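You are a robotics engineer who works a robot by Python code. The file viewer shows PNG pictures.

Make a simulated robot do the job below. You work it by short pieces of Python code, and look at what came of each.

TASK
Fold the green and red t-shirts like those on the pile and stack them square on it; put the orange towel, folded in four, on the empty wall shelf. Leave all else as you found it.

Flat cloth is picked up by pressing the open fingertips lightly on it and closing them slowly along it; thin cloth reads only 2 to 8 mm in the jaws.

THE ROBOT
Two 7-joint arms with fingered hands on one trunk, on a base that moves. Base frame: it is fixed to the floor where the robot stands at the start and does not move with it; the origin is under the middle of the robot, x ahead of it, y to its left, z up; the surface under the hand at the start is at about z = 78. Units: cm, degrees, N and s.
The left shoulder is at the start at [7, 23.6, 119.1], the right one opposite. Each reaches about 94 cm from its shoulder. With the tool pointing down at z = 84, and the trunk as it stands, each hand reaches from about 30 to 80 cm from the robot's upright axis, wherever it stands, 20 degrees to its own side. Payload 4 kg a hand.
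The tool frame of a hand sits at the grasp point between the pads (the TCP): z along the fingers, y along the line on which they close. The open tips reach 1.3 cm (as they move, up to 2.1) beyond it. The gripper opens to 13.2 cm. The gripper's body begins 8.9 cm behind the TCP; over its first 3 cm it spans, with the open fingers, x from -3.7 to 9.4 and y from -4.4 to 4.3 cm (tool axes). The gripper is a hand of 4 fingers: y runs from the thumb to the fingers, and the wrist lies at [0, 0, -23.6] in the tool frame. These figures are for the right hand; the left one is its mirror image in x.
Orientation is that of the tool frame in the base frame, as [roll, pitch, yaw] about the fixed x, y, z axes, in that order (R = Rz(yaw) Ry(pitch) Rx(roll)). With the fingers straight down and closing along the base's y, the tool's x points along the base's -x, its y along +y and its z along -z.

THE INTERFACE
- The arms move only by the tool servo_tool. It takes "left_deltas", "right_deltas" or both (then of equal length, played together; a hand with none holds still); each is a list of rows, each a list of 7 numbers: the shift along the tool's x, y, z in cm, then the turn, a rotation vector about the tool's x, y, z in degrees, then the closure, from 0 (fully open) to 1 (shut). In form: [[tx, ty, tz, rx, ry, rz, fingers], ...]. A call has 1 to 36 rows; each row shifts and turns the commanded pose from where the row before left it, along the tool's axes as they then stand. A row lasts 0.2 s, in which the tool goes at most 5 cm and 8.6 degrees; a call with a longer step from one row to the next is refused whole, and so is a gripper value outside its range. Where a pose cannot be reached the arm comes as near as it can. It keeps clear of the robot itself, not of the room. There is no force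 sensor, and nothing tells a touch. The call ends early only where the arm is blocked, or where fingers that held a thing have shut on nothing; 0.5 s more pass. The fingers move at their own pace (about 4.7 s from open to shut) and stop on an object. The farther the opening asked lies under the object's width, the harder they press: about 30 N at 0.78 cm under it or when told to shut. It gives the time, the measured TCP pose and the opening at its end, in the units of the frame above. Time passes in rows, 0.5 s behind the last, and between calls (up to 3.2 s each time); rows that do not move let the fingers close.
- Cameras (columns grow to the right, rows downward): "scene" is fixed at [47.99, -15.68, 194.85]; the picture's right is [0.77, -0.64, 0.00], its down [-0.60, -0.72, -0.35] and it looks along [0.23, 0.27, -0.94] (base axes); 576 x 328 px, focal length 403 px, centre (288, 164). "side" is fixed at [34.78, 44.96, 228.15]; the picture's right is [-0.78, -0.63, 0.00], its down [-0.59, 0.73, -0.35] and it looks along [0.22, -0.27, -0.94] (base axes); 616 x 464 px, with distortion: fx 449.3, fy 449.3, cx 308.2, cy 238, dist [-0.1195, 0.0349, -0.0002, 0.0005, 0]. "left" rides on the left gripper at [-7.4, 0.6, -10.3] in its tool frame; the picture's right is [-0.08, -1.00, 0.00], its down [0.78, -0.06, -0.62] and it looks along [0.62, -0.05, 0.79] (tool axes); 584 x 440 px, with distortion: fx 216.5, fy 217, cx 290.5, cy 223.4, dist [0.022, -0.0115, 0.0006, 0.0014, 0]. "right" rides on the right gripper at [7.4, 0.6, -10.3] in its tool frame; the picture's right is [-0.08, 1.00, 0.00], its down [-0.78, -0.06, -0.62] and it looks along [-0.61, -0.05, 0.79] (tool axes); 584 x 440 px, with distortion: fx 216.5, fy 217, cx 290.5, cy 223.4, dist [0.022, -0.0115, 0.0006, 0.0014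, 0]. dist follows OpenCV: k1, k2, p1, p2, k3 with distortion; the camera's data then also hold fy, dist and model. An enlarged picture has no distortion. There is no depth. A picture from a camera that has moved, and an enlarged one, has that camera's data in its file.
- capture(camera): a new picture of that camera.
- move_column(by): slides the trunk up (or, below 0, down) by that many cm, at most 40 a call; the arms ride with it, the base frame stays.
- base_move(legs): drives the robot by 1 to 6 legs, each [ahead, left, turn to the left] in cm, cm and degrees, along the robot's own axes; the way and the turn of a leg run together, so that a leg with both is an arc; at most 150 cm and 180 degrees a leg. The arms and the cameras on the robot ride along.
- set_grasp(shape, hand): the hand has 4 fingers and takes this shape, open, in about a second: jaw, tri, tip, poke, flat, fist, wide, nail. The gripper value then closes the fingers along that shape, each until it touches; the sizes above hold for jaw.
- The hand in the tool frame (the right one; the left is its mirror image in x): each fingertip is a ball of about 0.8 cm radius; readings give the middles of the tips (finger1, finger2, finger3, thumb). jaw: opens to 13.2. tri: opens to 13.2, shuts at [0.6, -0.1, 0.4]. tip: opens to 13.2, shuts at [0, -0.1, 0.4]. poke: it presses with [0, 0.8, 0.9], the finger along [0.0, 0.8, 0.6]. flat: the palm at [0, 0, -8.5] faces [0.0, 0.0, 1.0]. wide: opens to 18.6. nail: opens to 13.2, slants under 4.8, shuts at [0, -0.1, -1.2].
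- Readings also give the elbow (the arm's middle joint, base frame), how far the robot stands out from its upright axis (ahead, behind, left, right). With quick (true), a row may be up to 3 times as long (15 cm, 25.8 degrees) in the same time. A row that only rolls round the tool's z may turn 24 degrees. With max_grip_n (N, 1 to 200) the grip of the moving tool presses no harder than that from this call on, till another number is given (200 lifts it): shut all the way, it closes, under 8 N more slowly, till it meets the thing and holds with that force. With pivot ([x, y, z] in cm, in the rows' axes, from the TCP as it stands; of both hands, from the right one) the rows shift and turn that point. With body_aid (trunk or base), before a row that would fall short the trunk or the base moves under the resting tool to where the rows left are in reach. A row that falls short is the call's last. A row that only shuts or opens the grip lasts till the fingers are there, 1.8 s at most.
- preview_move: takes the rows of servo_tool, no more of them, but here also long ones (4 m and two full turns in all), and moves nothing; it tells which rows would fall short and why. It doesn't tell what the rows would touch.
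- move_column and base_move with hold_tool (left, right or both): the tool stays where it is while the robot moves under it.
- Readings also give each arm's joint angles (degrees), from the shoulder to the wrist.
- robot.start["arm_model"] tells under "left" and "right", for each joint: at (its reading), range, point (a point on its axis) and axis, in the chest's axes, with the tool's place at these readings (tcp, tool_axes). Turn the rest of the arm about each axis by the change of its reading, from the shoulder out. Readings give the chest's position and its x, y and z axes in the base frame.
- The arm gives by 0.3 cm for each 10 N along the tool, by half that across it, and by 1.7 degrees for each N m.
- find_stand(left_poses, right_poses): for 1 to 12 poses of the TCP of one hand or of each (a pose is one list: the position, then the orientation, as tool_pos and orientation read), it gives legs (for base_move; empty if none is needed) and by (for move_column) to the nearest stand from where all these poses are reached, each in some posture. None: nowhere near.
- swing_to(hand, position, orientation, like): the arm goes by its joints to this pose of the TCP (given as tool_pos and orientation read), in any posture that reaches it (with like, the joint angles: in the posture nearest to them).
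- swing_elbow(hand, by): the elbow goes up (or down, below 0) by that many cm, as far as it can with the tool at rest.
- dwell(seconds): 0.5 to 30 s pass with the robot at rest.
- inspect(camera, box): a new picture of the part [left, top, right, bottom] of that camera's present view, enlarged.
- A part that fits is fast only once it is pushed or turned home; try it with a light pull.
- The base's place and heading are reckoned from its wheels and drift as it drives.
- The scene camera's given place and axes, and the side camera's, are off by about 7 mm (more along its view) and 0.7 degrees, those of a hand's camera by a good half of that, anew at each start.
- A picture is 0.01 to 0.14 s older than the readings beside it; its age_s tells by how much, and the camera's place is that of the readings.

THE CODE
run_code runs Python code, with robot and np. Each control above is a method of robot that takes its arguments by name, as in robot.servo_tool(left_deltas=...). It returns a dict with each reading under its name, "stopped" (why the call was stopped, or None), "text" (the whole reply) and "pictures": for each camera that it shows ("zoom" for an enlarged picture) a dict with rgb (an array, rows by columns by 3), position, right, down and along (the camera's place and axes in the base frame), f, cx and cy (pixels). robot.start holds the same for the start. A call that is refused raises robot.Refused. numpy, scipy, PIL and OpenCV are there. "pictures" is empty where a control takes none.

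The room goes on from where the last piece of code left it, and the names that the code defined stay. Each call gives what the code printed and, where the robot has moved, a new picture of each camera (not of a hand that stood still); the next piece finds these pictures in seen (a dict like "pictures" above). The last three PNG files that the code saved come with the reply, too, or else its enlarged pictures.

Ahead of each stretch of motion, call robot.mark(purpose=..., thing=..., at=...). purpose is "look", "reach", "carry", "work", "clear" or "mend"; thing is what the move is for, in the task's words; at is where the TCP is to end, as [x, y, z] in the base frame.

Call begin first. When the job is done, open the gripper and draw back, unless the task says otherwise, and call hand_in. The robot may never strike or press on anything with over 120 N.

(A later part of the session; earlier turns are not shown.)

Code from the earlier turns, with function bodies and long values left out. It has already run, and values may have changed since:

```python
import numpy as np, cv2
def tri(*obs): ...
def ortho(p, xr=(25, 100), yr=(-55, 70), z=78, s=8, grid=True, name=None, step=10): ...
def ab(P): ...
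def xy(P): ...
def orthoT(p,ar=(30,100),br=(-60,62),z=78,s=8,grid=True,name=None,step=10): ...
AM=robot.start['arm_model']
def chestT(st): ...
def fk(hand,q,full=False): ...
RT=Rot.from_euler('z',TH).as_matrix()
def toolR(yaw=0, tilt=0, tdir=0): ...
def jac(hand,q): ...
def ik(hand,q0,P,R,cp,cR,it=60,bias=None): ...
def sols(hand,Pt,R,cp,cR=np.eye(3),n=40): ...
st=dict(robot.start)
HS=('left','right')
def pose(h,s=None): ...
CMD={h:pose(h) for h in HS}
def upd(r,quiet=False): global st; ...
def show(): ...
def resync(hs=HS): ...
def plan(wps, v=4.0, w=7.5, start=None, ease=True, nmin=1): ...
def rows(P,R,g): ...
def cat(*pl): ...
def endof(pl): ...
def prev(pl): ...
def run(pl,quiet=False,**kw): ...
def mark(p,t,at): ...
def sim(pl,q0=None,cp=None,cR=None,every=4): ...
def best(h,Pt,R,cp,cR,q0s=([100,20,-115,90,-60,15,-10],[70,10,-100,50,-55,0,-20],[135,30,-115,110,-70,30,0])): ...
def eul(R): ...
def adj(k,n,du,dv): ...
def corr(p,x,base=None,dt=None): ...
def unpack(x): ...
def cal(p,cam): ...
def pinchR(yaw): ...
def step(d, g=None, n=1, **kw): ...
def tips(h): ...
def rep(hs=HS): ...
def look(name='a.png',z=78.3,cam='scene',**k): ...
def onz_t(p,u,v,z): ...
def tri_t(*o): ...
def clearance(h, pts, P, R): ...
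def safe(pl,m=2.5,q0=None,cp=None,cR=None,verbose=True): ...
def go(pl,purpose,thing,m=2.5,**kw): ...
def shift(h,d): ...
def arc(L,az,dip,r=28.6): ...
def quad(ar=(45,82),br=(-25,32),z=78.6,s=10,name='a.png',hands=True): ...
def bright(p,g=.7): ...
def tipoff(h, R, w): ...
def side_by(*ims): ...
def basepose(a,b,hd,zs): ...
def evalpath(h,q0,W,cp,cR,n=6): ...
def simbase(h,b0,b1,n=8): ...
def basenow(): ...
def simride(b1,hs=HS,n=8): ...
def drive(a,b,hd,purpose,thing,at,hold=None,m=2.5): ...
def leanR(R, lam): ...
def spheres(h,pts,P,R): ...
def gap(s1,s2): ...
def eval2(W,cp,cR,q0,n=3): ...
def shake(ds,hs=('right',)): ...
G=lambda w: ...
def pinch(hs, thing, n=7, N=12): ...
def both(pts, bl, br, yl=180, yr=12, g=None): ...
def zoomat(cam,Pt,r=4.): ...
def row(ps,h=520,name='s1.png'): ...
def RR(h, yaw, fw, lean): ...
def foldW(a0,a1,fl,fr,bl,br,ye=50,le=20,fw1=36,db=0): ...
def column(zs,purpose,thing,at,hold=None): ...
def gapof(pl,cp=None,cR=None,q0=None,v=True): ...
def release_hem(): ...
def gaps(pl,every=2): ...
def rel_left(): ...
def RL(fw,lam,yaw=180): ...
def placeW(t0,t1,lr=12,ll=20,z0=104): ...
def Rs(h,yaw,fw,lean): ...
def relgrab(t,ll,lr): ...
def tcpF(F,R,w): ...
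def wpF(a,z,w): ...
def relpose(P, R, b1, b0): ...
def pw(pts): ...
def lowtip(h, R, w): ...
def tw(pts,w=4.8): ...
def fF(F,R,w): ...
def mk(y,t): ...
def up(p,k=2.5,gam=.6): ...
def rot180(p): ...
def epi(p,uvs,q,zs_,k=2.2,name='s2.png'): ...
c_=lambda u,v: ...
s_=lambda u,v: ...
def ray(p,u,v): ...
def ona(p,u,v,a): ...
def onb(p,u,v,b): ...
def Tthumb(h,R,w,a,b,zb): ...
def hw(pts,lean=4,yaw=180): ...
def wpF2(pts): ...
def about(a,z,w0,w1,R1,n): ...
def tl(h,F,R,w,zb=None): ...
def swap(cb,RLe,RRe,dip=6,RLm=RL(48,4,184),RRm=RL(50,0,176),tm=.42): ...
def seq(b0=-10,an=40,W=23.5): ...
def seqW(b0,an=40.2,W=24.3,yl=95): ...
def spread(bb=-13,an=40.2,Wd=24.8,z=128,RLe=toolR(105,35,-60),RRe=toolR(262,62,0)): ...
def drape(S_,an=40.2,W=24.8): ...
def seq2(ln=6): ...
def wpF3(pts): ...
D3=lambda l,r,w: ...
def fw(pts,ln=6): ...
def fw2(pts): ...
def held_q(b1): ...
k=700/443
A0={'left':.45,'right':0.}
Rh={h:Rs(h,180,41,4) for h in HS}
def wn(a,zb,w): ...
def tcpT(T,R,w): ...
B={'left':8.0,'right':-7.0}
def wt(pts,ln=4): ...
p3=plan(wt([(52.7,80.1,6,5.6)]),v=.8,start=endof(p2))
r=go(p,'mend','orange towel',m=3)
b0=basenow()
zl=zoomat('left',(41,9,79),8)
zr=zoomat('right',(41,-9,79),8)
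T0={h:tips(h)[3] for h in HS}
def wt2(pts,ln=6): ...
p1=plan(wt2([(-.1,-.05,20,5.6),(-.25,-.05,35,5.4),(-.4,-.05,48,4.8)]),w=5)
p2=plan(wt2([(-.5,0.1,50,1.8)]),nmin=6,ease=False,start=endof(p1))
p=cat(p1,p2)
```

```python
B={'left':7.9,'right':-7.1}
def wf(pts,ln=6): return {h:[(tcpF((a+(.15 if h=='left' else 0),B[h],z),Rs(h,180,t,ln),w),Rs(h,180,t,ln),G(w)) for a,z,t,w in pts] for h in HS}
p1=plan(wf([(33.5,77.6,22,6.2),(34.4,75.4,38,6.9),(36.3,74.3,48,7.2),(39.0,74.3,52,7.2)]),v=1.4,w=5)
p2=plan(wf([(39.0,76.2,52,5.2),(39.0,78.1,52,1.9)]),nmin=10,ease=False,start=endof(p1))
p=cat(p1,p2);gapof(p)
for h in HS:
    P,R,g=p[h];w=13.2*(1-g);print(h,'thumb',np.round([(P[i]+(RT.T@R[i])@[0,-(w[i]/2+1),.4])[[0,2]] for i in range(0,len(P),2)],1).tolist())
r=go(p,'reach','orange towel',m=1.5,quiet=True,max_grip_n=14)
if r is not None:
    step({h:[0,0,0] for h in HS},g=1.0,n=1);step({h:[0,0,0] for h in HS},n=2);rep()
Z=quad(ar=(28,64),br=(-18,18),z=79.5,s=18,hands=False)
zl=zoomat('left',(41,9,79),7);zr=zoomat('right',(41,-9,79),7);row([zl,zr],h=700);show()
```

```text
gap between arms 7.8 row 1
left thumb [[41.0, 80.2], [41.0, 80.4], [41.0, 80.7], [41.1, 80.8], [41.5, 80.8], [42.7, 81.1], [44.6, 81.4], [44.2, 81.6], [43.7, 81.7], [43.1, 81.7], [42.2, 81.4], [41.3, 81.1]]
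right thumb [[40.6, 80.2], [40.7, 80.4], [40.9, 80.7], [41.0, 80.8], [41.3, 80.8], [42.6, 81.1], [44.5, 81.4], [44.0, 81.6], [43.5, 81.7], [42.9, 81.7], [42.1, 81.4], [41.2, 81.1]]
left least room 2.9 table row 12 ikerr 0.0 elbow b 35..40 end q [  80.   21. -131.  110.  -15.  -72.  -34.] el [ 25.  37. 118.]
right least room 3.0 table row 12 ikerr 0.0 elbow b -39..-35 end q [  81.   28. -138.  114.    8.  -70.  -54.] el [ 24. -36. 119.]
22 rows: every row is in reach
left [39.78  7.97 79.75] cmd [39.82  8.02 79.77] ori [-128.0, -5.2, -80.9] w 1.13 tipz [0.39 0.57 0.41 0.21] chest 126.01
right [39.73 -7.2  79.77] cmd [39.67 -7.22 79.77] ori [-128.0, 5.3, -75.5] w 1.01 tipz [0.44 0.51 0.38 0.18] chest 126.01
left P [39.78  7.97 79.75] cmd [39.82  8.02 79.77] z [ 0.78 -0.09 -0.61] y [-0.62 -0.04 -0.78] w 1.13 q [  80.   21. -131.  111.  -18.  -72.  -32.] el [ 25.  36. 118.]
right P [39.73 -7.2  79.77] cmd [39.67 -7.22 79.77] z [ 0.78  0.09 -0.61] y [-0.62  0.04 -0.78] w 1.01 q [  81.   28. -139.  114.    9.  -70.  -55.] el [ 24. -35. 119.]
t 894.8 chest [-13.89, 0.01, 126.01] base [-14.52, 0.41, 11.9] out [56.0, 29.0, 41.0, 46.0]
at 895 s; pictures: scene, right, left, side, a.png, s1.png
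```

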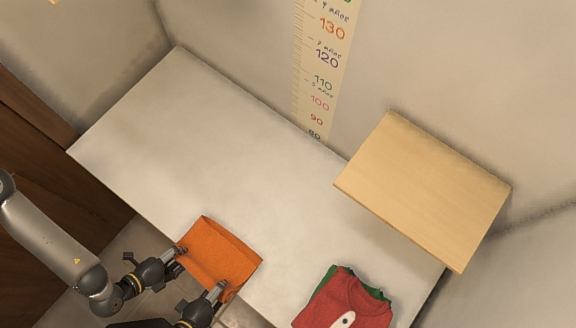

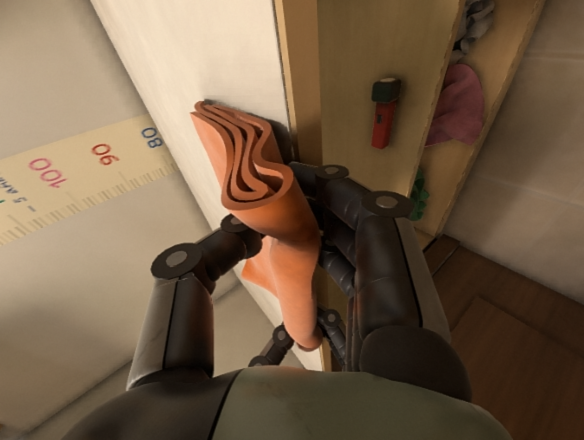

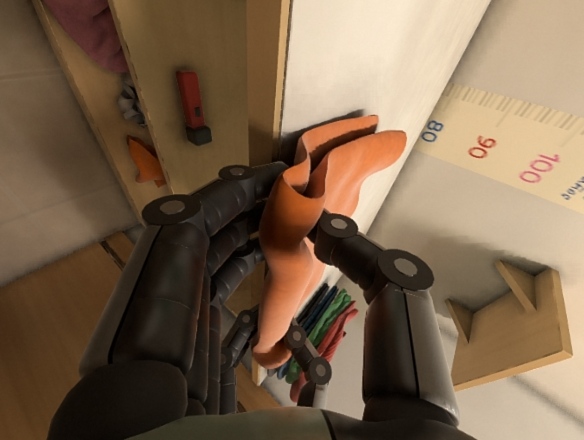

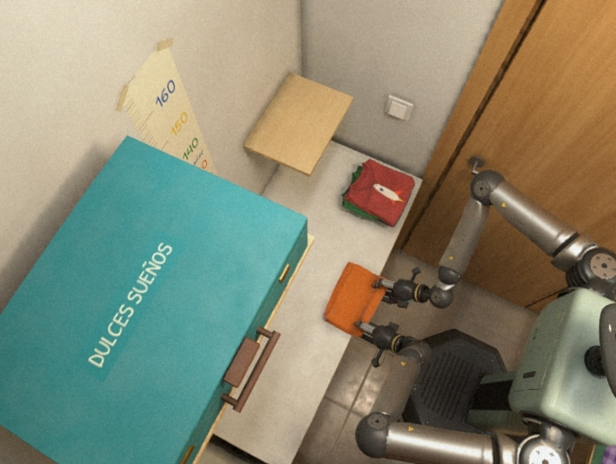

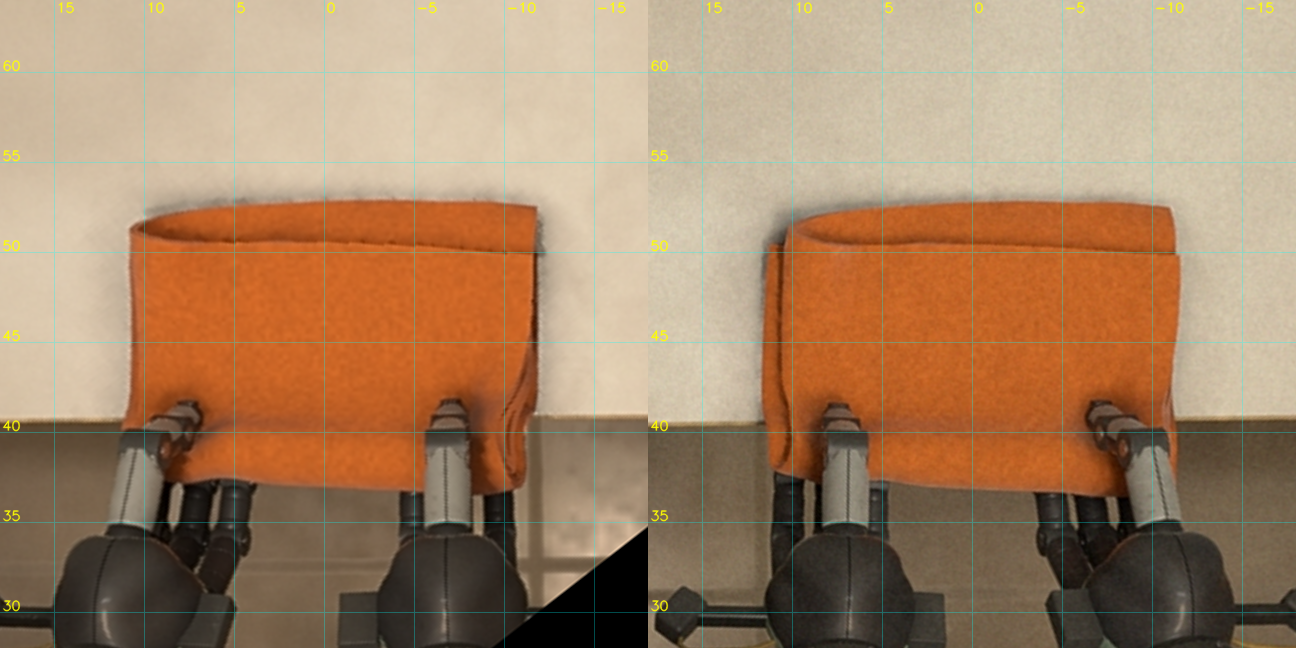

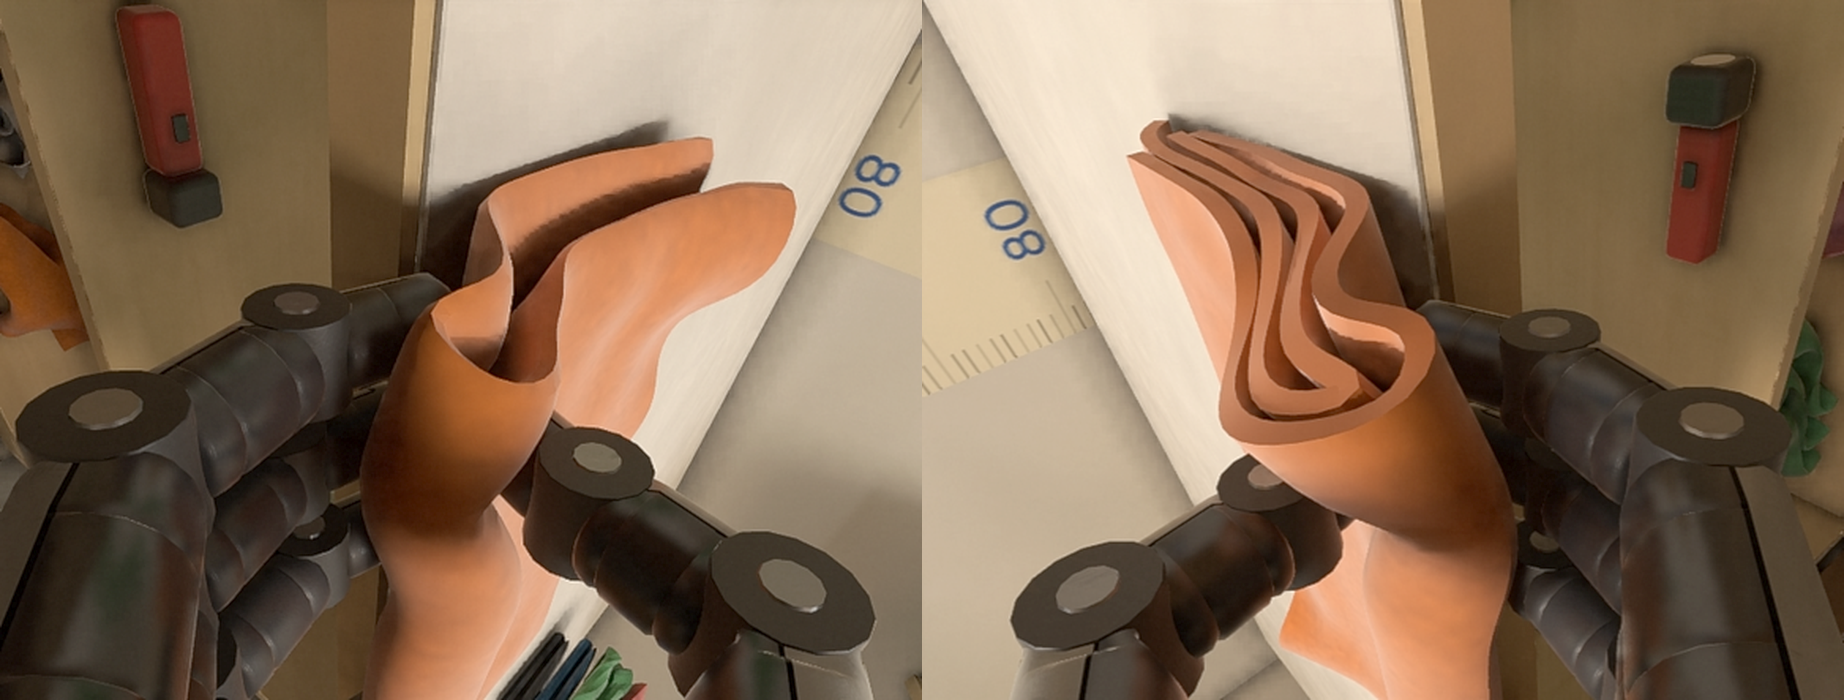

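```python
import inspect as _insp
ps={c:robot.capture(camera=c)['pictures'][c] for c in ['scene','side','left','right']}
row([ps['scene'],ps['side']],600,'a.png'); row([ps['left'],ps['right']],700,'b.png')
print(basenow(),pose('left')[0],pose('right')[0])
```

```text
[-14.12   3.4    0.   126.01] [39.78  7.97 79.75] [39.73 -7.2  79.77]
at 895 s; pictures: a.png, b.png
```

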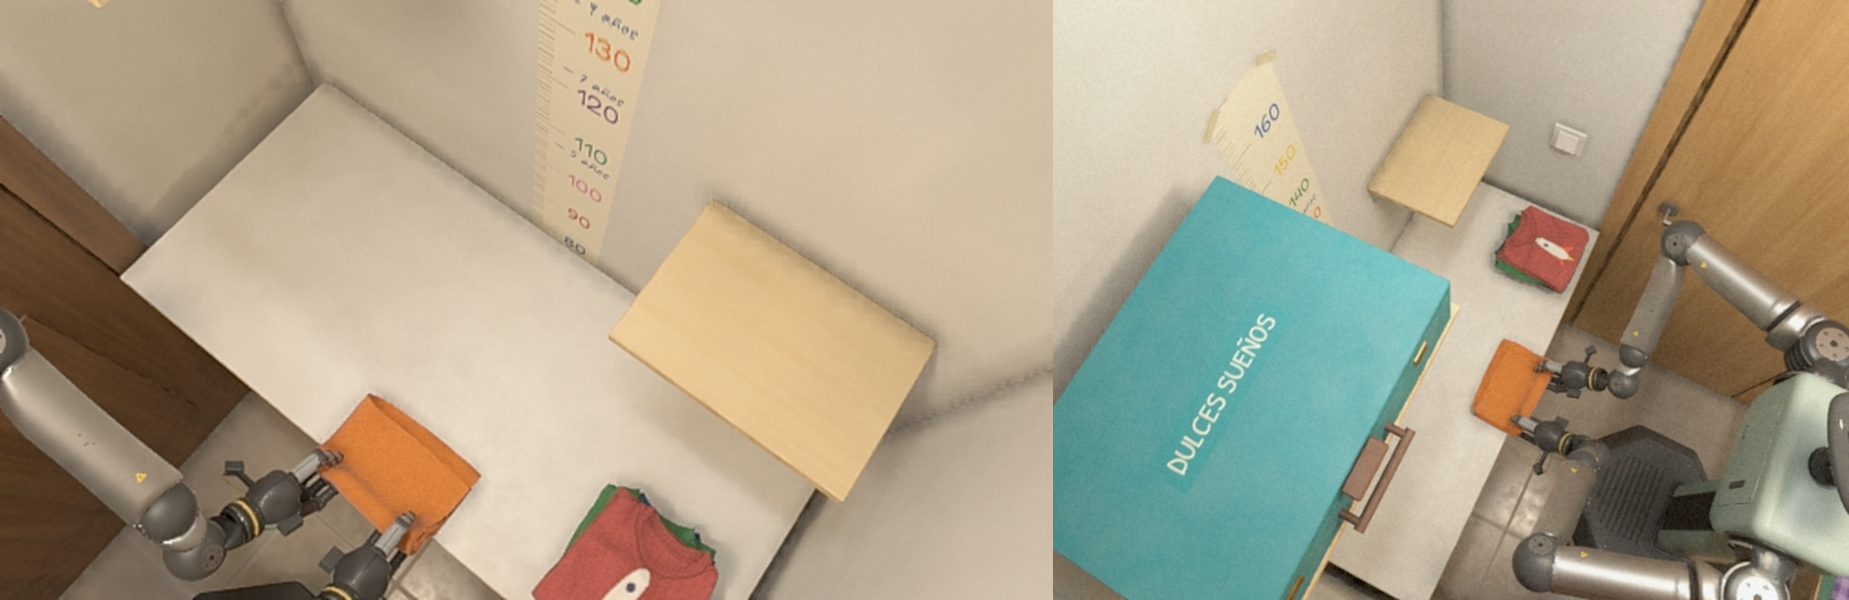

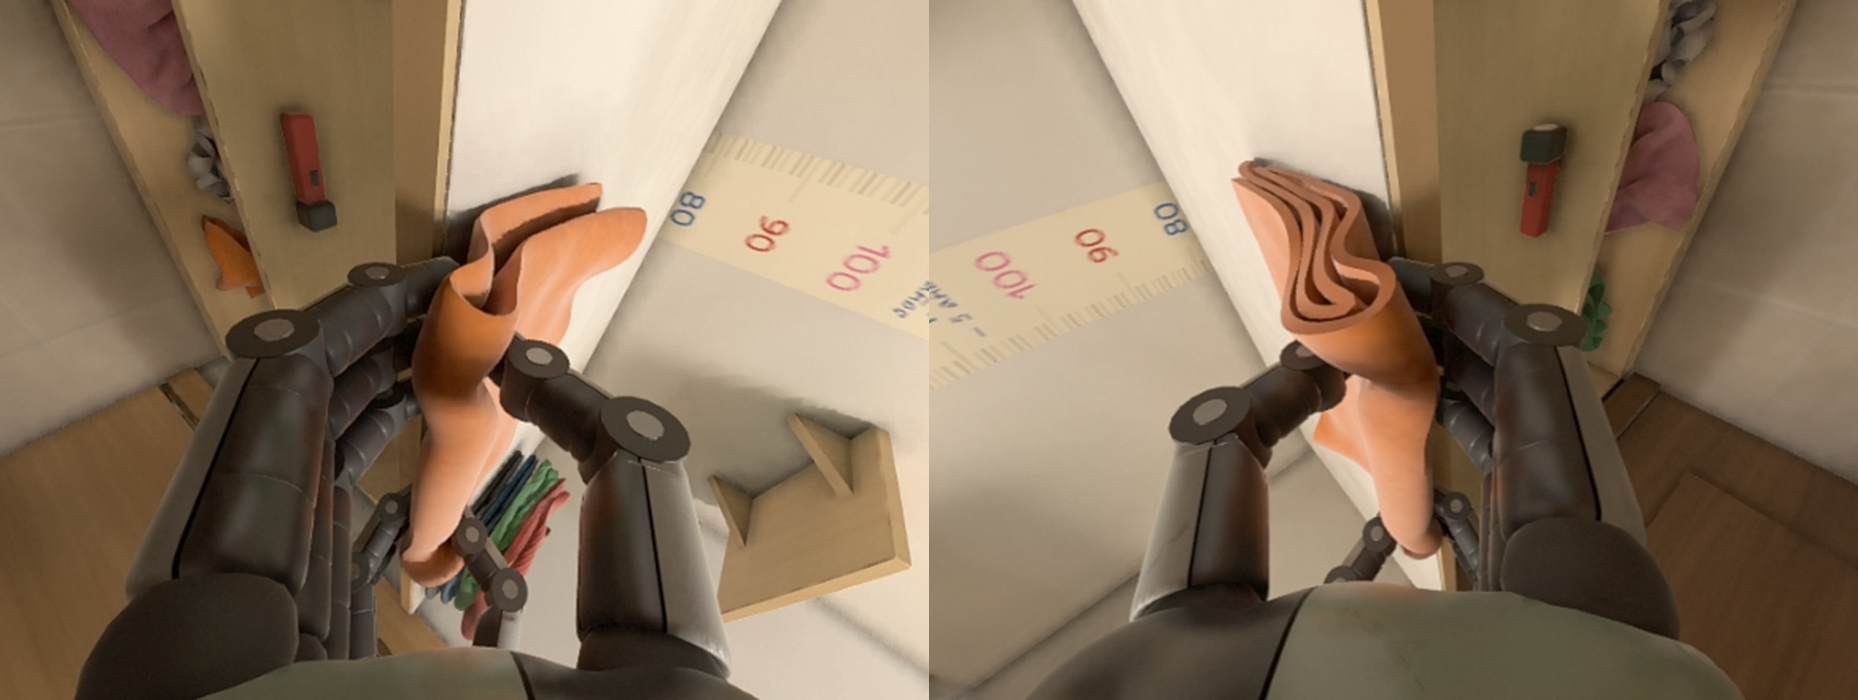

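```python
import itertools,time
def Wshelf(bm=-32.,ll=-0.,lr=8.,yaw=180):
    W={}
    for h,db,ln in (('left',7.6,ll),('right',-7.6,lr)):
        W[h]=[((62,bm+db,133),Rs(h,yaw,52,ln)),((84,bm+db,133),Rs(h,yaw,55,ln)),((78,bm+db,118.5),Rs(h,yaw,50,ln)),((66,bm+db,121),Rs(h,yaw,52,ln))]
    return W
q0={h:np.array(st[h+'_joint angles'],float) for h in HS}
res=[];t0=time.time()
for a,b,hd,zs in itertools.product((-5,2,8),(-2,-8,-14),(0,-10,-20),(126,134,142)):
    cp,cR=basepose(a,b,hd,zs)
    w,em,gm,q=eval2(Wshelf(ll=4,lr=6),cp,cR,q0,n=2)
    res.append((round(w[0],1),w[1],round(em,1),round(gm,1),a,b,hd,zs,q['left'].round(0),q['right'].round(0)))
print(time.time()-t0)
for r in sorted([r for r in res if r[2]<0.3],key=lambda r:-min(r[0],r[3]+2))[:25]: print(r)
print([AM[h]['range'] for h in HS])
```

```text
4.092339515686035
(np.float64(-6.8), 'rightwall', np.float64(0.0), np.float64(7.1), 2, -2, -20, 126, array([  63.,    0.,  -45.,   96.,    1., -113., -123.]), array([ 96.,  43., -72.,  94., -64., -15., -63.]))
(np.float64(-7.6), 'rightwall', np.float64(0.0), np.float64(7.9), 2, -2, -20, 134, array([  55.,    3.,  -47.,   98.,  -11., -108., -109.]), array([103.,  46., -97.,  99., -44., -14., -59.]))
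(np.float64(-7.6), 'rightwall', np.float64(0.0), np.float64(7.9), 2, -2, -20, 142, array([  54.,   10.,  -61.,   97.,    7., -101., -112.]), array([ 100.,   45., -107.,  100.,  -31.,  -18.,  -62.]))
(np.float64(-8.4), 'rightwall', np.float64(0.0), np.float64(7.9), 2, -2, -10, 126, array([  67.,  -10.,  -53.,   86.,   14., -107., -132.]), array([113.,  59., -94., 105., -57., -11., -54.]))
(np.float64(-9.0), 'rightwall', np.float64(0.0), np.float64(7.9), 2, -2, -10, 142, array([ 55.,  -7., -51.,  83., -48., -96., -73.]), array([ 108.,   61., -116.,  109.,  -31.,  -20.,  -60.]))
(np.float64(-9.1), 'rightwall', np.float64(0.0), np.float64(7.9), 2, -2, -10, 134, array([  57.,  -13.,  -40.,   85.,  -47., -104.,  -84.]), array([ 111.,   61., -105.,  109.,  -45.,  -16.,  -56.]))
(np.float64(-9.5), 'rightwall', np.float64(0.2), np.float64(7.9), 8, -2, -20, 134, array([  56.,    5.,  -56.,  106.,   -0., -115., -111.]), array([ 109.,   54., -103.,  112.,  -43.,  -16.,  -54.]))
(np.float64(-9.5), 'rightwall', np.float64(0.0), np.float64(7.9), 8, -2, -20, 142, array([  58.,   11.,  -72.,  105.,   19., -109., -113.]), array([ 106.,   53., -114.,  112.,  -30.,  -21.,  -59.]))
(np.float64(-10.1), 'rightwall', np.float64(0.1), np.float64(7.9), 8, -2, -10, 126, array([  64.,  -11.,  -52.,   95.,   -0., -115., -119.]), array([118.,  67., -96., 117., -60., -11., -49.]))
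(np.float64(-10.7), 'rightwall', np.float64(0.0), np.float64(7.9), -5, -8, -10, 134, array([ 97.,   2., -84.,  73., -84., -46., -14.]), array([ 93.,  47., -83.,  95., -53., -23., -60.]))
(np.float64(-10.7), 'rightwall', np.float64(0.0), np.float64(7.9), 8, -2, -10, 134, array([  61.,   -5.,  -64.,   97.,   12., -110., -119.]), array([ 117.,   69., -109.,  121.,  -47.,  -18.,  -53.]))
(np.float64(-10.7), 'rightwall', np.float64(0.0), np.float64(7.9), 8, -2, -10, 142, array([  57.,   -1.,  -73.,   96.,   16., -103., -115.]), array([ 115.,   68., -123.,  120.,  -31.,  -24.,  -59.]))
(np.float64(-10.8), 'rightwall', np.float64(0.0), np.float64(7.9), -5, -8, -10, 142, array([ 64.,   1., -51.,  77., -69., -82., -54.]), array([  96.,   47., -102.,   97.,  -36.,  -23.,  -59.]))
(np.float64(-11.1), 'rightwall', np.float64(0.0), np.float64(7.9), 8, -2, 0, 142, array([ 54., -14., -65.,  87., -19., -98., -94.]), array([ 130.,   88., -134.,  127.,  -38.,  -26.,  -64.]))
(np.float64(-11.9), 'rightwall', np.float64(0.0), np.float64(7.9), 2, -8, -20, 134, array([  55.,   14.,  -52.,  109.,   12., -110., -126.]), array([ 99.,  40., -90., 102., -50., -21., -54.]))
(np.float64(-12.1), 'rightwall', np.float64(0.0), np.float64(7.9), 2, -8, -20, 142, array([  46.,   16.,  -51.,  108.,   -6., -102., -108.]), array([ 95.,  41., -99., 103., -38., -26., -58.]))
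(np.float64(-12.7), 'rightwall', np.float64(0.0), np.float64(7.9), 2, -8, -10, 126, array([  55.,  -16.,  -26.,   95.,  -45., -114., -101.]), array([108.,  53., -86., 108., -63., -17., -47.]))
(np.float64(-13.0), 'rightwall', np.float64(0.0), np.float64(7.9), -5, -14, -10, 126, array([  59.,   -0.,  -37.,   95.,    3., -103., -139.]), array([107.,  38., -88.,  94., -61., -19., -48.]))
(np.float64(-13.5), 'rightwall', np.float64(0.0), np.float64(7.9), 2, -8, -10, 134, array([  58.,    3.,  -59.,   99.,   19., -105., -132.]), array([104.,  55., -96., 112., -51., -23., -49.]))
(np.float64(-13.6), 'rightwall', np.float64(0.0), np.float64(7.9), 2, -8, -10, 142, array([ 48.,   2., -48.,  97., -34., -98., -90.]), array([ 101.,   55., -107.,  112.,  -37.,  -28.,  -55.]))
(np.float64(-14.1), 'rightwall', np.float64(0.0), np.float64(7.9), -5, -14, -10, 134, array([ 51.,  -3., -26.,  93., -51., -99., -95.]), array([ 94.,  40., -83.,  97., -56., -27., -53.]))
(np.float64(-14.3), 'rightwall', np.float64(0.0), np.float64(7.9), 8, -8, -20, 142, array([  45.,   15.,  -55.,  115.,   -9., -110., -101.]), array([ 100.,   47., -105.,  115.,  -37.,  -29.,  -53.]))
(np.float64(-14.4), 'rightwall', np.float64(0.0), np.float64(7.9), 2, -8, 0, 134, array([  55.,  -13.,  -48.,   89.,  -25.,  -99., -105.]), array([ 110.,   71., -100.,  120.,  -54.,  -24.,  -48.]))
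(np.float64(-14.5), 'rightwall', np.float64(0.0), np.float64(7.9), -5, -14, -10, 142, array([ 54.,   5., -39.,  88., -71., -87., -63.]), array([ 91.,  41., -94.,  98., -42., -30., -56.]))
(np.float64(-14.5), 'rightwall', np.float64(0.0), np.float64(7.9), 2, -8, 0, 142, array([ 55.,  -9., -53.,  85., -50., -92., -75.]), array([ 108.,   72., -114.,  120.,  -38.,  -30.,  -54.]))
[[[-66.0, 170.0], [-23.0, 147.0], [-147.0, 147.0], [2.0, 144.0], [-84.0, 84.0], [-115.0, 115.0], [-172.0, 172.0]], [[-66.0, 170.0], [-23.0, 147.0], [-147.0, 147.0], [2.0, 144.0], [-84.0, 84.0], [-115.0, 115.0], [-172.0, 172.0]]]
at 895 s; pictures: none, as the robot has not moved
```

```python
def trial(a,b,hd,zs,yl,yr,ll,lr,fw=55,bm=-32.,verbose=False,zt=132.5):
    b0=basenow();b1=np.array([a,b,hd,zs]);dz=zs-b0[3]
    W1={};W2={}
    for h,db,ln,yw in (('left',7.6,ll,yl),('right',-7.6,lr,yr)):
        Pf=np.array([84,bm+db,zt]);Rf=Rs(h,yw,fw,ln)
        Pr,Rr=relpose(Pf,Rf,b1,b0);Pr=Pr-[0,0,dz]
        P0,R0=CMD[h][:2]
        W1[h]=[(P0,R0),(P0+[2,0,16],R0),(Pr,Rr)]
        W2[h]=[(Pf,Rf),((78,bm+db,118.5),Rs(h,yw,fw-5,ln)),((70,bm+db,121),Rs(h,yw,fw-3,ln))]
    cp,cR=chestT(st)
    w1,e1,g1,q=eval2(W1,cp,cR,q0,n=5)
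    # ride
    wr=(99,'')
    for h in HS:
        P_,R_,pts,_=fk(h,q[h],True)
        for t in np.linspace(0,1,5):
            bb=np.array(b0)*(1-t)+b1*t;bb[3]=zs
            c,R=basepose(*bb);wr=min(wr,clearance(h,pts@R.T+c,ab(R@P_+c),R@R_))
    cp,cR=basepose(*b1)
    w2,e2,g2,q2=eval2(W2,cp,cR,q,n=2)
    jm=min(min((qq[h]-np.array(AM[h]['range'])[:,0]).min(),(np.array(AM[h]['range'])[:,1]-qq[h]).min()) for h in HS for qq in (q,q2))
    if verbose: print(w1,wr,w2,e1,e2,g1,g2,q,q2,[W1[h][-1][0].round(1) for h in HS])
    return min(w1,wr,w2),max(e1,e2),min(g1,g2),jm,q,q2
res=[];t0=time.time()
for a,b,hd,zs,yw in itertools.product((-4,2,7),(6,0,-6),(-10,-20,-30),(126,138),(180,170,160)):
    w,e,g,jm,q,q2=trial(a,b,hd,zs,yw,yw,4,4)
    res.append((round(float(w[0]),1),w[1],round(float(e),1),round(float(g),1),round(float(jm)),a,b,hd,zs,yw,q2['left'].round(0),q2['right'].round(0)))
print(time.time()-t0)
for r in sorted([r for r in res if r[2]<0.3],key=lambda r:-min(r[0],r[3]+2))[:25]: print(r)
```

```text
18.03385853767395
(2.2, 'lever', 0.1, 7.5, 0, -4, -6, -20, 138, 170, array([ 57.,   9., -31.,  85., -68., -83., -74.]), array([  45.,   -8.,   -9.,   82.,  -10.,  -75., -167.]))
(2.2, 'lever', 0.0, 7.0, 3, 2, 6, -10, 138, 160, array([ 77.,  -7., -64.,  66., -58., -60., -64.]), array([ 59.,  46., -37.,  94., -68., -49., -69.]))
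(2.2, 'lever', 0.0, 7.0, 6, 2, 6, -20, 126, 160, array([ 69., -13., -19.,  71., -78., -93., -78.]), array([ 93.,  34., -65.,  79., -72., -34., -59.]))
(2.2, 'lever', 0.0, 7.5, 19, 2, 6, -20, 138, 170, array([ 65.,  -3., -45.,  73., -63., -85., -65.]), array([ 68.,  37., -48.,  84., -59., -36., -84.]))
(2.2, 'lever', 0.0, 7.0, 22, 2, 6, -20, 138, 160, array([ 63.,   1., -44.,  79., -61., -77., -75.]), array([ 67.,  33., -47.,  84., -62., -49., -76.]))
(2.2, 'lever', 0.0, 7.5, 0, 7, 6, -20, 126, 170, array([  63.,  -23.,  -16.,   77.,  -75., -113.,  -77.]), array([ 78.,  38., -41.,  89., -81., -34., -69.]))
(2.2, 'lever', 0.0, 7.0, 0, 7, 6, -20, 126, 160, array([  60.,  -23.,  -11.,   82.,  -78., -108.,  -87.]), array([ 85.,  37., -52.,  91., -83., -39., -54.]))
(2.2, 'lever', 0.0, 7.0, 13, 7, 6, -20, 138, 160, array([ 55.,  -5., -36.,  86., -71., -89., -71.]), array([ 62.,  37., -40.,  96., -70., -51., -69.]))
(2.2, 'lever', 0.0, 7.4, 0, 7, 6, -30, 126, 170, array([  57.,  -10.,  -19.,   94.,  -50., -115.,  -98.]), array([ 78.,  20., -37.,  77., -79., -41., -81.]))
(2.2, 'lever', 0.0, 7.4, 0, 7, 6, -30, 138, 180, array([  51.,   -7.,  -26.,   86.,  -68., -115.,  -64.]), array([ 69.,  30., -50.,  81., -60., -26., -95.]))
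(2.2, 'lever', 0.0, 7.4, 6, 7, 6, -30, 138, 170, array([  48.,   -6.,  -21.,   91.,  -75., -109.,  -69.]), array([ 68.,  28., -49.,  85., -60., -37., -86.]))
(2.2, 'lever', 0.0, 7.0, 6, 7, 6, -30, 138, 160, array([  45.,   -5.,  -17.,   96.,  -78., -101.,  -78.]), array([ 68.,  24., -49.,  85., -63., -49., -77.]))
(1.6, 'rightwall', 0.0, 7.5, 13, 7, 6, -20, 138, 170, array([ 57.,  -9., -37.,  80., -71., -98., -63.]), array([ 62.,  42., -42.,  95., -65., -38., -79.]))
(1.3, 'rightwall', 0.0, 7.0, 13, 2, 0, -20, 138, 160, array([ 54.,   2., -30.,  89., -71., -84., -77.]), array([ 66.,  27., -46.,  87., -67., -55., -69.]))
(1.0, 'rightwall', 0.0, 7.0, 10, 7, 6, -10, 138, 160, array([ 65., -10., -51.,  76., -61., -77., -71.]), array([ 57.,  53., -36., 105., -74., -47., -59.]))
(0.6, 'rightwall', 0.0, 7.5, 9, 7, 6, -20, 138, 180, array([  59.,  -14.,  -37.,   72.,  -70., -106.,  -56.]), array([ 64.,  45., -44.,  92., -61., -26., -88.]))
(0.6, 'rightwall', 0.0, 7.0, 5, 7, 0, -30, 138, 160, array([  36.,  -10.,   -4.,  108.,  -79., -105.,  -92.]), array([ 70.,  21., -54.,  89., -67., -52., -66.]))
(0.4, 'rightwall', 0.0, 7.5, 0, 2, 0, -20, 126, 180, array([  64.,  -17.,  -15.,   76.,  -72., -115.,  -75.]), array([ 77.,  27., -36.,  79., -79., -35., -84.]))
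(0.4, 'rightwall', 0.0, 7.0, 0, 7, 6, -10, 126, 160, array([ 72., -23., -27.,  67., -81., -90., -70.]), array([ 88.,  55., -57., 101., -84., -34., -46.]))
(0.0, 'rightwall', 0.0, 7.0, 0, 2, 0, -20, 126, 160, array([  60.,  -21.,    0.,   84.,  -84., -107.,  -92.]), array([ 98.,  30., -74.,  83., -73., -33., -47.]))
(-0.0, 'rightwall', 0.0, 7.4, 3, 7, 0, -30, 138, 170, array([  39.,   -7.,  -12.,  104.,  -75., -112.,  -81.]), array([ 66.,  23., -48.,  89., -64., -45., -80.]))
(-0.1, 'rightwall', 0.0, 7.5, 6, 7, 6, -10, 138, 170, array([ 67., -15., -52.,  69., -64., -85., -61.]), array([ 53.,  57., -32., 105., -67., -37., -72.]))
(-0.6, 'rightwall', 0.0, 7.5, 12, 2, 0, -20, 138, 170, array([ 55.,  -2., -32.,  85., -72., -93., -68.]), array([ 66.,  32., -47.,  88., -63., -44., -79.]))
(-0.9, 'rightwall', 0.0, 7.0, 10, 2, 0, -10, 138, 160, array([ 64.,  -2., -47.,  80., -61., -72., -77.]), array([ 63.,  42., -42.,  97., -74., -54., -58.]))
(-1.4, 'rightwall', 0.0, 7.0, 0, 2, 0, -10, 126, 160, array([ 70., -17., -22.,  71., -82., -87., -77.]), array([ 91.,  43., -61.,  93., -84., -39., -43.]))
at 895 s; pictures: none, as the robot has not moved
```

```python
for h in HS:
    _,_,pts=ik(h,q0[h],xy(CMD[h][0]),CMD[h][1],*chestT(st));print(h,ab(pts).round(1)[[0,3,4]],clearance(h,pts,CMD[h][0],CMD[h][1]), ab(np.array(st[h+'_elbow'])) if h+'_elbow' in st else [k for k in st if 'elbow' in k])
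def trial2(a,b,hd,zs,yl,yr,ll,lr,fw=55,bm=-32.,verbose=False,zt=132.5):
    # column first, then the arms, then the drive
    b0=basenow();b1=np.array([a,b,hd,zs]);dz=zs-b0[3]
    W1={};W2={}
    for h,db,ln,yw in (('left',7.6,ll,yl),('right',-7.6,lr,yr)):
        Pf=np.array([84,bm+db,zt]);Rf=Rs(h,yw,fw,ln)
        Pr,Rr=relpose(Pf,Rf,b1,b0)
        P0,R0=CMD[h][:2]
        W1[h]=[(P0+[0,0,dz],R0),(Pr,Rr)]
        W2[h]=[(Pf,Rf),((78,bm+db,118.5),Rs(h,yw,fw-5,ln)),((70,bm+db,121),Rs(h,yw,fw-3,ln))]
    cp,cR=chestT(st);cp=cp+[0,0,dz]
    w1,e1,g1,q=eval2(W1,cp,cR,q0,n=10)
    wr=(99,'')
    for h in HS:
        P_,R_,pts,_=fk(h,q[h],True)
        for t in np.linspace(0,1,5):
            bb=np.array(b0)*(1-t)+b1*t;bb[3]=zs
            c,R=basepose(*bb);wr=min(wr,clearance(h,pts@R.T+c,ab(R@P_+c),R@R_))
    cp,cR=basepose(*b1)
    w2,e2,g2,q2=eval2(W2,cp,cR,q,n=2)
    jm=min(min((qq[h]-np.array(AM[h]['range'])[:,0]).min(),(np.array(AM[h]['range'])[:,1]-qq[h]).min()) for h in HS for qq in (q,q2))
    if verbose: print(w1,wr,w2,e1,e2,g1,g2,{h:q[h].round(0) for h in HS},{h:q2[h].round(0) for h in HS},[W1[h][-1][0].round(1) for h in HS])
    return min(w1,wr,w2),max(e1,e2),min(g1,g2),jm,q,q2
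for args in [(2,6,-20,138,160,160,4,4),(2,6,-20,138,170,165,4,4),(0,6,-20,138,165,165,4,4),(2,9,-22,138,165,165,4,4),(2,9,-22,138,165,165,0,0),(2,9,-22,142,165,165,4,0)]:
    print(args);trial2(*args,verbose=True)
```

```text
left [[ -6.9  18.9 126.1]
 [ 25.6  36.2 118.3]
 [ 23.4  14.6 100.3]] (np.float64(5.239636289633744), 'table') [ 25.47  36.44 118.2 ]
right [[ -6.9 -13.6 126. ]
 [ 23.8 -35.6 118.6]
 [ 21.8 -15.8  98.6]] (np.float64(5.350175012327011), 'table') [ 23.71 -35.44 118.9 ]
(2, 6, -20, 138, 160, 160, 4, 4)
(np.float64(3.229233118058348), 'highshelf') (np.float64(2.984282501740008), 'highshelf') (np.float64(2.369125577971867), 'rightwall') 0.01859939167495401 0.017325997754003588 7.03266741388437 7.092934116485116 {'left': array([101.,   2., -83.,  43., -55., -29., -60.]), 'right': array([101.,  10., -87.,  34., -49., -15., -72.])} {'left': array([ 90.,   7., -81.,  77., -69., -48., -34.]), 'right': array([ 91.,  39., -86.,  86., -52., -32., -56.])} [array([ 73.3,   2.9, 132.5]), array([ 78.5, -11.4, 132.5])]
(2, 6, -20, 138, 170, 165, 4, 4)
(np.float64(4.68041458235226), 'highshelf') (np.float64(4.294769281905049), 'highshelf') (np.float64(1.6906461295983375), 'rightwall') 0.015672580683113585 0.019406020009127663 6.603846601443216 6.654809785457914 {'left': array([ 98.,  -5., -73.,  33., -56., -43., -63.]), 'right': array([102.,  11., -92.,  35., -47.,  -7., -73.])} {'left': array([ 84.,  -1., -70.,  67., -79., -62., -29.]), 'right': array([ 94.,  41., -90.,  87., -47., -26., -59.])} [array([ 73.3,   2.9, 132.5]), array([ 78.5, -11.4, 132.5])]
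(0, 6, -20, 138, 165, 165, 4, 4)
(np.float64(3.265079533378639), 'highshelf') (np.float64(2.8877777527359925), 'highshelf') (np.float64(2.901973112673782), 'rightwall') 0.01785341653402036 0.018150231504466076 7.387053096071389 7.43642508909557 {'left': array([100.,  -5., -81.,  29., -53., -30., -65.]), 'right': array([ 103.,   -2., -109.,   11.,  -43.,   11.,  -68.])} {'left': array([ 89.,   4., -79.,  70., -70., -50., -34.]), 'right': array([ 84.,  38., -75.,  81., -51., -30., -69.])} [array([ 75.2,   3.6, 132.5]), array([ 80.4, -10.7, 132.5])]
(2, 9, -22, 138, 165, 165, 4, 4)
(np.float64(3.8959908246662813), 'highshelf') (np.float64(3.512358719448322), 'highshelf') (np.float64(3.025194610550505), 'wallshelf') 0.016055470004767463 0.019495753180035796 7.387053096071382 7.43642508909557 {'left': array([100.,  -5., -78.,  31., -54., -35., -64.]), 'right': array([102.,   2., -97.,  16., -45.,   5., -77.])} {'left': array([ 87.,   1., -76.,  68., -73., -55., -33.]), 'right': array([ 87.,  39., -79.,  81., -49., -26., -69.])} [array([ 74.4,   3.1, 132.5]), array([ 80.1, -10.9, 132.5])]
(2, 9, -22, 138, 165, 165, 0, 0)
(np.float64(4.783414537524216), 'highshelf') (np.float64(4.354208357423543), 'highshelf') (np.float64(3.0423008774923144), 'wallshelf') 0.018908833856217156 0.013002317410102385 5.2348547017437435 5.5908816552740435 {'left': array([100.,  -9., -75.,  24., -53., -39., -70.]), 'right': array([102.,  -1., -95.,  12., -46.,   0., -81.])} {'left': array([ 87.,  -2., -75.,  63., -76., -58., -34.]), 'right': array([ 82.,  37., -72.,  81., -53., -33., -72.])} [array([ 74.4,   3.1, 132.5]), array([ 80.1, -10.9, 132.5])]
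(2, 9, -22, 142, 165, 165, 4, 0)
(np.float64(3.776027915341569), 'highshelf') (np.float64(3.374178690112469), 'highshelf') (np.float64(3.025194610550505), 'wallshelf') 0.016039167307995632 0.018813892887743242 6.631175604091657 6.671121910922283 {'left': array([ 97.,  -3., -82.,  36., -52., -35., -60.]), 'right': array([ 99.,   6., -95.,  26., -43.,  -5., -77.])} {'left': array([ 84.,   2., -80.,  68., -67., -55., -34.]), 'right': array([ 91.,  38., -94.,  82., -42., -27., -64.])} [array([ 74.4,   3.1, 132.5]), array([ 80.1, -10.9, 132.5])]
at 895 s; pictures: none, as the robot has not moved
```

```python
def trial3(a,b,hd,zs,yl,yr,ll,lr,fw=58,f2=27,bm=-32.,verbose=False,zt=131.5,af=82.):
    b0=basenow();b1=np.array([a,b,hd,zs]);dz=zs-b0[3]
    W1={};W2={}
    for h,db,ln,yw in (('left',7.6,ll,yl),('right',-7.6,lr,yr)):
        Pf=np.array([af,bm+db,zt]);Rf=Rs(h,yw,fw,ln)
        Pr,Rr=relpose(Pf,Rf,b1,b0)
        P0,R0=CMD[h][:2]
        W1[h]=[(P0+[0,0,dz],R0),(Pr,Rr)]
        W2[h]=[(Pf,Rf),((84,bm+db,127),Rs(h,yw,fw-8,ln)),((78.5,bm+db,119.7),Rs(h,yw,f2,ln)),((76,bm+db,118.7),Rs(h,yw,f2,ln)),((73,bm+db,127),Rs(h,yw,f2+6,ln))]
    cp,cR=chestT(st);cp=cp+[0,0,dz]
    w1,e1,g1,q=eval2(W1,cp,cR,q0,n=10)
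    wr=(99,'')
    for h in HS:
        P_,R_,pts,_=fk(h,q[h],True)
        for t in np.linspace(0,1,5):
            bb=np.array(b0)*(1-t)+b1*t;bb[3]=zs
            c,R=basepose(*bb);wr=min(wr,clearance(h,pts@R.T+c,ab(R@P_+c),R@R_))
    cp,cR=basepose(*b1)
    w2,e2,g2,q2=eval2(W2,cp,cR,q,n=2)
    jm=min(min((qq[h]-np.array(AM[h]['range'])[:,0]).min(),(np.array(AM[h]['range'])[:,1]-qq[h]).min()) for h in HS for qq in (q,q2))
    if verbose: print(w1,wr,w2,e1,e2,g1,g2,{h:q[h].round(0) for h in HS},{h:q2[h].round(0) for h in HS},[W1[h][-1][0].round(1) for h in HS])
    return min(w1,wr,w2),max(e1,e2),min(g1,g2),jm,q,q2
res=[];t0=time.time()
for a,b,hd,zs,yw in itertools.product((2,5,8),(8,3,-2),(-8,-15,-22),(134,140),(178,168)):
    w,e,g,jm,q,q2=trial3(a,b,hd,zs,yw,yw,3,3)
    res.append((round(float(w[0]),1),w[1],round(float(e),1),round(float(g),1),round(float(jm)),a,b,hd,zs,yw,q['right'][3].round(0),q2['left'].round(0),q2['right'].round(0)))
print(time.time()-t0)
for r in sorted([r for r in res if r[2]<0.3],key=lambda r:-min(r[0],r[3]+2))[:25]: print(r)
```

```text
12.703436851501465
(5.2, 'wallshelf', 0.0, 5.7, 5, 2, 3, -15, 140, 168, np.float64(65.0), array([ 98., -14., -68.,  30., -79., -34., -51.]), array([101.,  29., -84.,  59., -74., -10., -65.]))
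(5.2, 'wallshelf', 0.2, 3.8, 0, 5, 8, -22, 134, 168, np.float64(56.0), array([110., -14., -85.,  28., -84., -15., -40.]), array([ 119.,   19., -118.,   54.,  -59.,   20.,  -57.]))
(5.2, 'wallshelf', 0.0, 4.2, 0, 5, 3, -22, 134, 168, np.float64(60.0), array([113.,  -0., -93.,  54., -84.,  -8., -27.]), array([110.,  19., -92.,  54., -74.,   1., -63.]))
(4.8, 'rightwall', 0.1, 4.3, 2, 2, 3, -15, 134, 178, np.float64(61.0), array([  77.,  -21.,  -19.,   49.,  -27., -100., -114.]), array([ 113.,   27., -101.,   54.,  -69.,   11.,  -71.]))
(4.8, 'rightwall', 0.0, 4.2, 0, 5, 8, -22, 140, 178, np.float64(59.0), array([102., -18., -75.,  21., -84., -33., -36.]), array([ 108.,   24., -103.,   54.,  -62.,   12.,  -74.]))
(4.8, 'rightwall', 0.0, 4.2, 0, 5, 3, -22, 134, 178, np.float64(60.0), array([  70.,  -20.,   -5.,   62.,  -53., -115.,  -95.]), array([ 113.,   20., -101.,   55.,  -67.,   13.,  -70.]))
(4.8, 'rightwall', 0.0, 6.2, 0, 8, 8, -22, 140, 178, np.float64(69.0), array([  77.,  -23.,   -7.,   40.,  -84., -108.,  -56.]), array([ 113.,   30., -109.,   67.,  -57.,   13.,  -67.]))
(4.5, 'rightwall', 0.0, 5.2, 3, 2, 3, -15, 140, 178, np.float64(65.0), array([ 97., -20., -50.,  18., -76., -55., -56.]), array([104.,  30., -93.,  59., -68.,   2., -72.]))
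(4.4, 'rightwall', 0.0, 7.1, 0, 8, 8, -15, 140, 168, np.float64(80.0), array([ 84., -23., -26.,  35., -78., -82., -65.]), array([ 111.,   42., -101.,   76.,  -67.,   -0.,  -57.]))
(4.2, 'highshelf', 0.0, 5.5, 0, 5, 3, -22, 140, 168, np.float64(65.0), array([104.,   2., -88.,  59., -84., -18., -25.]), array([ 97.,  21., -75.,  57., -77., -15., -68.]))
(4.0, 'rightwall', 0.0, 7.1, 0, 5, 3, -15, 134, 168, np.float64(71.0), array([109., -13., -83.,  36., -84., -15., -39.]), array([108.,  31., -87.,  64., -79.,  -5., -60.]))
(4.0, 'highshelf', 0.0, 7.1, 1, 8, 8, -22, 140, 168, np.float64(71.0), array([105.,  -7., -88.,  50., -83., -18., -25.]), array([106.,  30., -96.,  66., -67.,  -0., -62.]))
(3.9, 'highshelf', 0.0, 7.1, 0, 8, 3, -22, 134, 168, np.float64(70.0), array([115.,   1., -95.,  63., -84.,  -5., -19.]), array([107.,  25., -83.,  64., -79.,  -6., -61.]))
(3.6, 'highshelf', 0.1, 5.1, 0, 2, -2, -22, 140, 168, np.float64(56.0), array([103.,  11., -86.,  64., -84., -19., -28.]), array([ 112.,   12., -112.,   58.,  -58.,   10.,  -48.]))
(3.4, 'rightwall', 0.1, 5.2, 0, 2, -2, -22, 140, 178, np.float64(57.0), array([107.,   5., -95.,  60., -84., -14., -17.]), array([ 112.,   14., -111.,   57.,  -56.,   14.,  -59.]))
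(3.1, 'rightwall', 0.0, 7.1, 1, 5, 3, -15, 140, 168, np.float64(75.0), array([100., -10., -77.,  44., -83., -27., -38.]), array([106.,  34., -93.,  71., -71.,  -6., -56.]))
(3.0, 'rightwall', 0.0, 7.0, 0, 5, 3, -15, 134, 178, np.float64(70.0), array([ 99., -21., -32.,  19., -84., -72., -53.]), array([ 115.,   33., -101.,   66.,  -69.,    9.,  -66.]))
(2.9, 'rightwall', 0.0, 5.7, 0, 2, -2, -15, 134, 168, np.float64(63.0), array([109.,  -4., -85.,  45., -83., -13., -39.]), array([102.,  22., -72.,  54., -84., -17., -64.]))
(2.3, 'rightwall', 0.0, 7.1, 0, 8, 3, -22, 140, 178, np.float64(74.0), array([  59.,  -19.,  -12.,   74.,  -48., -115.,  -96.]), array([ 111.,   29., -103.,   72.,  -61.,    7.,  -63.]))
(2.2, 'rightwall', 0.0, 7.1, 0, 5, 3, -15, 140, 178, np.float64(74.0), array([104., -17., -85.,  33., -84., -21., -29.]), array([ 113.,   35., -107.,   72.,  -61.,    7.,  -62.]))
(2.0, 'highshelf', 0.0, 7.1, 0, 8, 3, -22, 140, 168, np.float64(74.0), array([107.,   3., -92.,  67., -84., -15., -17.]), array([104.,  28., -89.,  71., -72.,  -7., -57.]))
(1.9, 'rightwall', 0.0, 7.1, 0, 5, -2, -22, 140, 168, np.float64(67.0), array([106.,  12., -90.,  73., -84., -16., -20.]), array([ 96.,  18., -74.,  61., -79., -18., -61.]))
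(1.9, 'rightwall', 0.0, 7.1, 0, 8, 3, -15, 134, 168, np.float64(79.0), array([113., -10., -90.,  49., -84.,  -8., -28.]), array([109.,  37., -87.,  74., -80.,  -5., -55.]))
(1.8, 'rightwall', 0.0, 7.1, 0, 2, -2, -15, 140, 168, np.float64(68.0), array([ 99.,  -1., -76.,  51., -84., -26., -39.]), array([ 99.,  26., -81.,  63., -76., -14., -59.]))
(1.1, 'rightwall', 0.0, 7.1, 1, 8, 3, -15, 140, 168, np.float64(83.0), array([104.,  -8., -86.,  55., -83., -18., -26.]), array([107.,  39., -93.,  80., -72.,  -6., -52.]))
at 895 s; pictures: none, as the robot has not moved
```

```python
res=[];t0=time.time()
for (a,b,hd),zs,yl,ll,yr,lr in itertools.product(((2,3,-15),(3,3,-17),(2,1,-17),(3,5,-17),(1,1,-14)),(138,142),(168,160),(4,10),(170,164),(2,)):
    w,e,g,jm,q,q2=trial3(a,b,hd,zs,yl,yr,ll,lr,f2=30)
    res.append((round(float(w[0]),1),w[1],round(float(e),1),round(float(g),1),round(float(jm)),a,b,hd,zs,yl,ll,yr,q2['left'].round(0),q2['right'].round(0)))
print(time.time()-t0)
for r in sorted([r for r in res if r[2]<0.3],key=lambda r:-min(r[0],r[3]+1,r[4]/2+1))[:20]: print(r)
```

```text
8.349740028381348
(4.9, 'wallshelf', 0.0, 8.3, 9, 3, 3, -17, 138, 160, 10, 170, array([100.,   4., -79.,  59., -75., -19., -42.]), array([105.,  29., -90.,  64., -70.,  -7., -62.]))
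(4.9, 'wallshelf', 0.0, 8.0, 9, 3, 3, -17, 138, 160, 10, 164, array([100.,   4., -79.,  59., -75., -19., -42.]), array([101.,  27., -82.,  63., -75., -16., -59.]))
(4.9, 'wallshelf', 0.0, 8.3, 8, 3, 5, -17, 138, 160, 10, 170, array([ 98.,  -0., -73.,  52., -76., -24., -47.]), array([104.,  30., -89.,  62., -69.,  -6., -65.]))
(4.9, 'wallshelf', 0.0, 8.0, 8, 3, 5, -17, 138, 160, 10, 164, array([ 98.,  -0., -73.,  52., -76., -24., -47.]), array([ 99.,  28., -78.,  60., -76., -18., -63.]))
(4.7, 'highshelf', 0.0, 8.0, 13, 2, 3, -15, 142, 160, 10, 164, array([ 94.,   1., -75.,  55., -71., -24., -49.]), array([100.,  31., -87.,  66., -70., -15., -57.]))
(4.6, 'highshelf', 0.0, 8.3, 12, 3, 5, -17, 142, 160, 10, 170, array([ 95.,   1., -77.,  56., -72., -24., -45.]), array([104.,  31., -97.,  66., -63.,  -5., -62.]))
(4.6, 'highshelf', 0.0, 8.0, 12, 3, 5, -17, 142, 160, 10, 164, array([ 95.,   1., -77.,  56., -72., -24., -45.]), array([100.,  30., -88.,  65., -68., -13., -59.]))
(4.9, 'rightwall', 0.0, 7.1, 7, 3, 3, -17, 142, 168, 10, 164, array([ 93.,   1., -73.,  57., -77., -32., -37.]), array([ 99.,  29., -87.,  66., -70., -15., -57.]))
(4.9, 'rightwall', 0.0, 7.4, 7, 3, 3, -17, 142, 160, 4, 164, array([ 96.,   0., -78.,  56., -77., -27., -43.]), array([ 99.,  29., -87.,  66., -70., -15., -57.]))
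(4.4, 'rightwall', 0.0, 8.4, 13, 2, 3, -15, 142, 160, 10, 170, array([ 94.,   1., -75.,  55., -71., -24., -49.]), array([104.,  32., -96.,  68., -64.,  -6., -60.]))
(4.4, 'rightwall', 0.0, 8.3, 10, 2, 1, -17, 138, 160, 10, 170, array([101.,   7., -82.,  62., -73., -16., -41.]), array([100.,  26., -80.,  61., -74., -14., -65.]))
(4.3, 'rightwall', 0.0, 7.1, 7, 2, 1, -17, 142, 168, 10, 164, array([ 94.,   5., -75.,  60., -77., -29., -37.]), array([ 97.,  26., -83.,  64., -72., -18., -57.]))
(4.3, 'rightwall', 0.0, 7.4, 8, 2, 1, -17, 142, 160, 4, 164, array([ 97.,   4., -81.,  59., -76., -24., -43.]), array([ 97.,  26., -83.,  64., -72., -18., -57.]))
(4.2, 'rightwall', 0.0, 8.2, 7, 3, 3, -17, 142, 168, 10, 170, array([ 93.,   1., -73.,  57., -77., -32., -37.]), array([103.,  31., -95.,  68., -64.,  -7., -60.]))
(4.2, 'rightwall', 0.0, 8.2, 7, 3, 3, -17, 142, 160, 4, 170, array([ 96.,   0., -78.,  56., -77., -27., -43.]), array([103.,  31., -95.,  68., -64.,  -7., -60.]))
(4.2, 'highshelf', 0.0, 8.3, 14, 3, 3, -17, 142, 160, 10, 170, array([ 98.,   5., -84.,  62., -70., -19., -40.]), array([103.,  31., -95.,  68., -64.,  -7., -60.]))
(4.2, 'highshelf', 0.0, 8.0, 14, 3, 3, -17, 142, 160, 10, 164, array([ 98.,   5., -84.,  62., -70., -19., -40.]), array([ 99.,  29., -87.,  66., -70., -15., -57.]))
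(4.1, 'rightwall', 0.0, 7.1, 11, 1, 1, -14, 142, 168, 10, 164, array([ 96.,  -1., -77.,  53., -73., -26., -41.]), array([ 99.,  29., -85.,  65., -71., -17., -56.]))
(4.1, 'rightwall', 0.0, 8.0, 13, 1, 1, -14, 142, 160, 10, 164, array([ 94.,   2., -74.,  55., -71., -24., -51.]), array([ 99.,  29., -85.,  65., -71., -17., -56.]))
(4.0, 'highshelf', 0.0, 8.0, 12, 2, 1, -17, 142, 160, 10, 164, array([ 99.,   9., -86.,  65., -68., -16., -39.]), array([ 97.,  26., -83.,  64., -72., -18., -57.]))
at 895 s; pictures: none, as the robot has not moved
```

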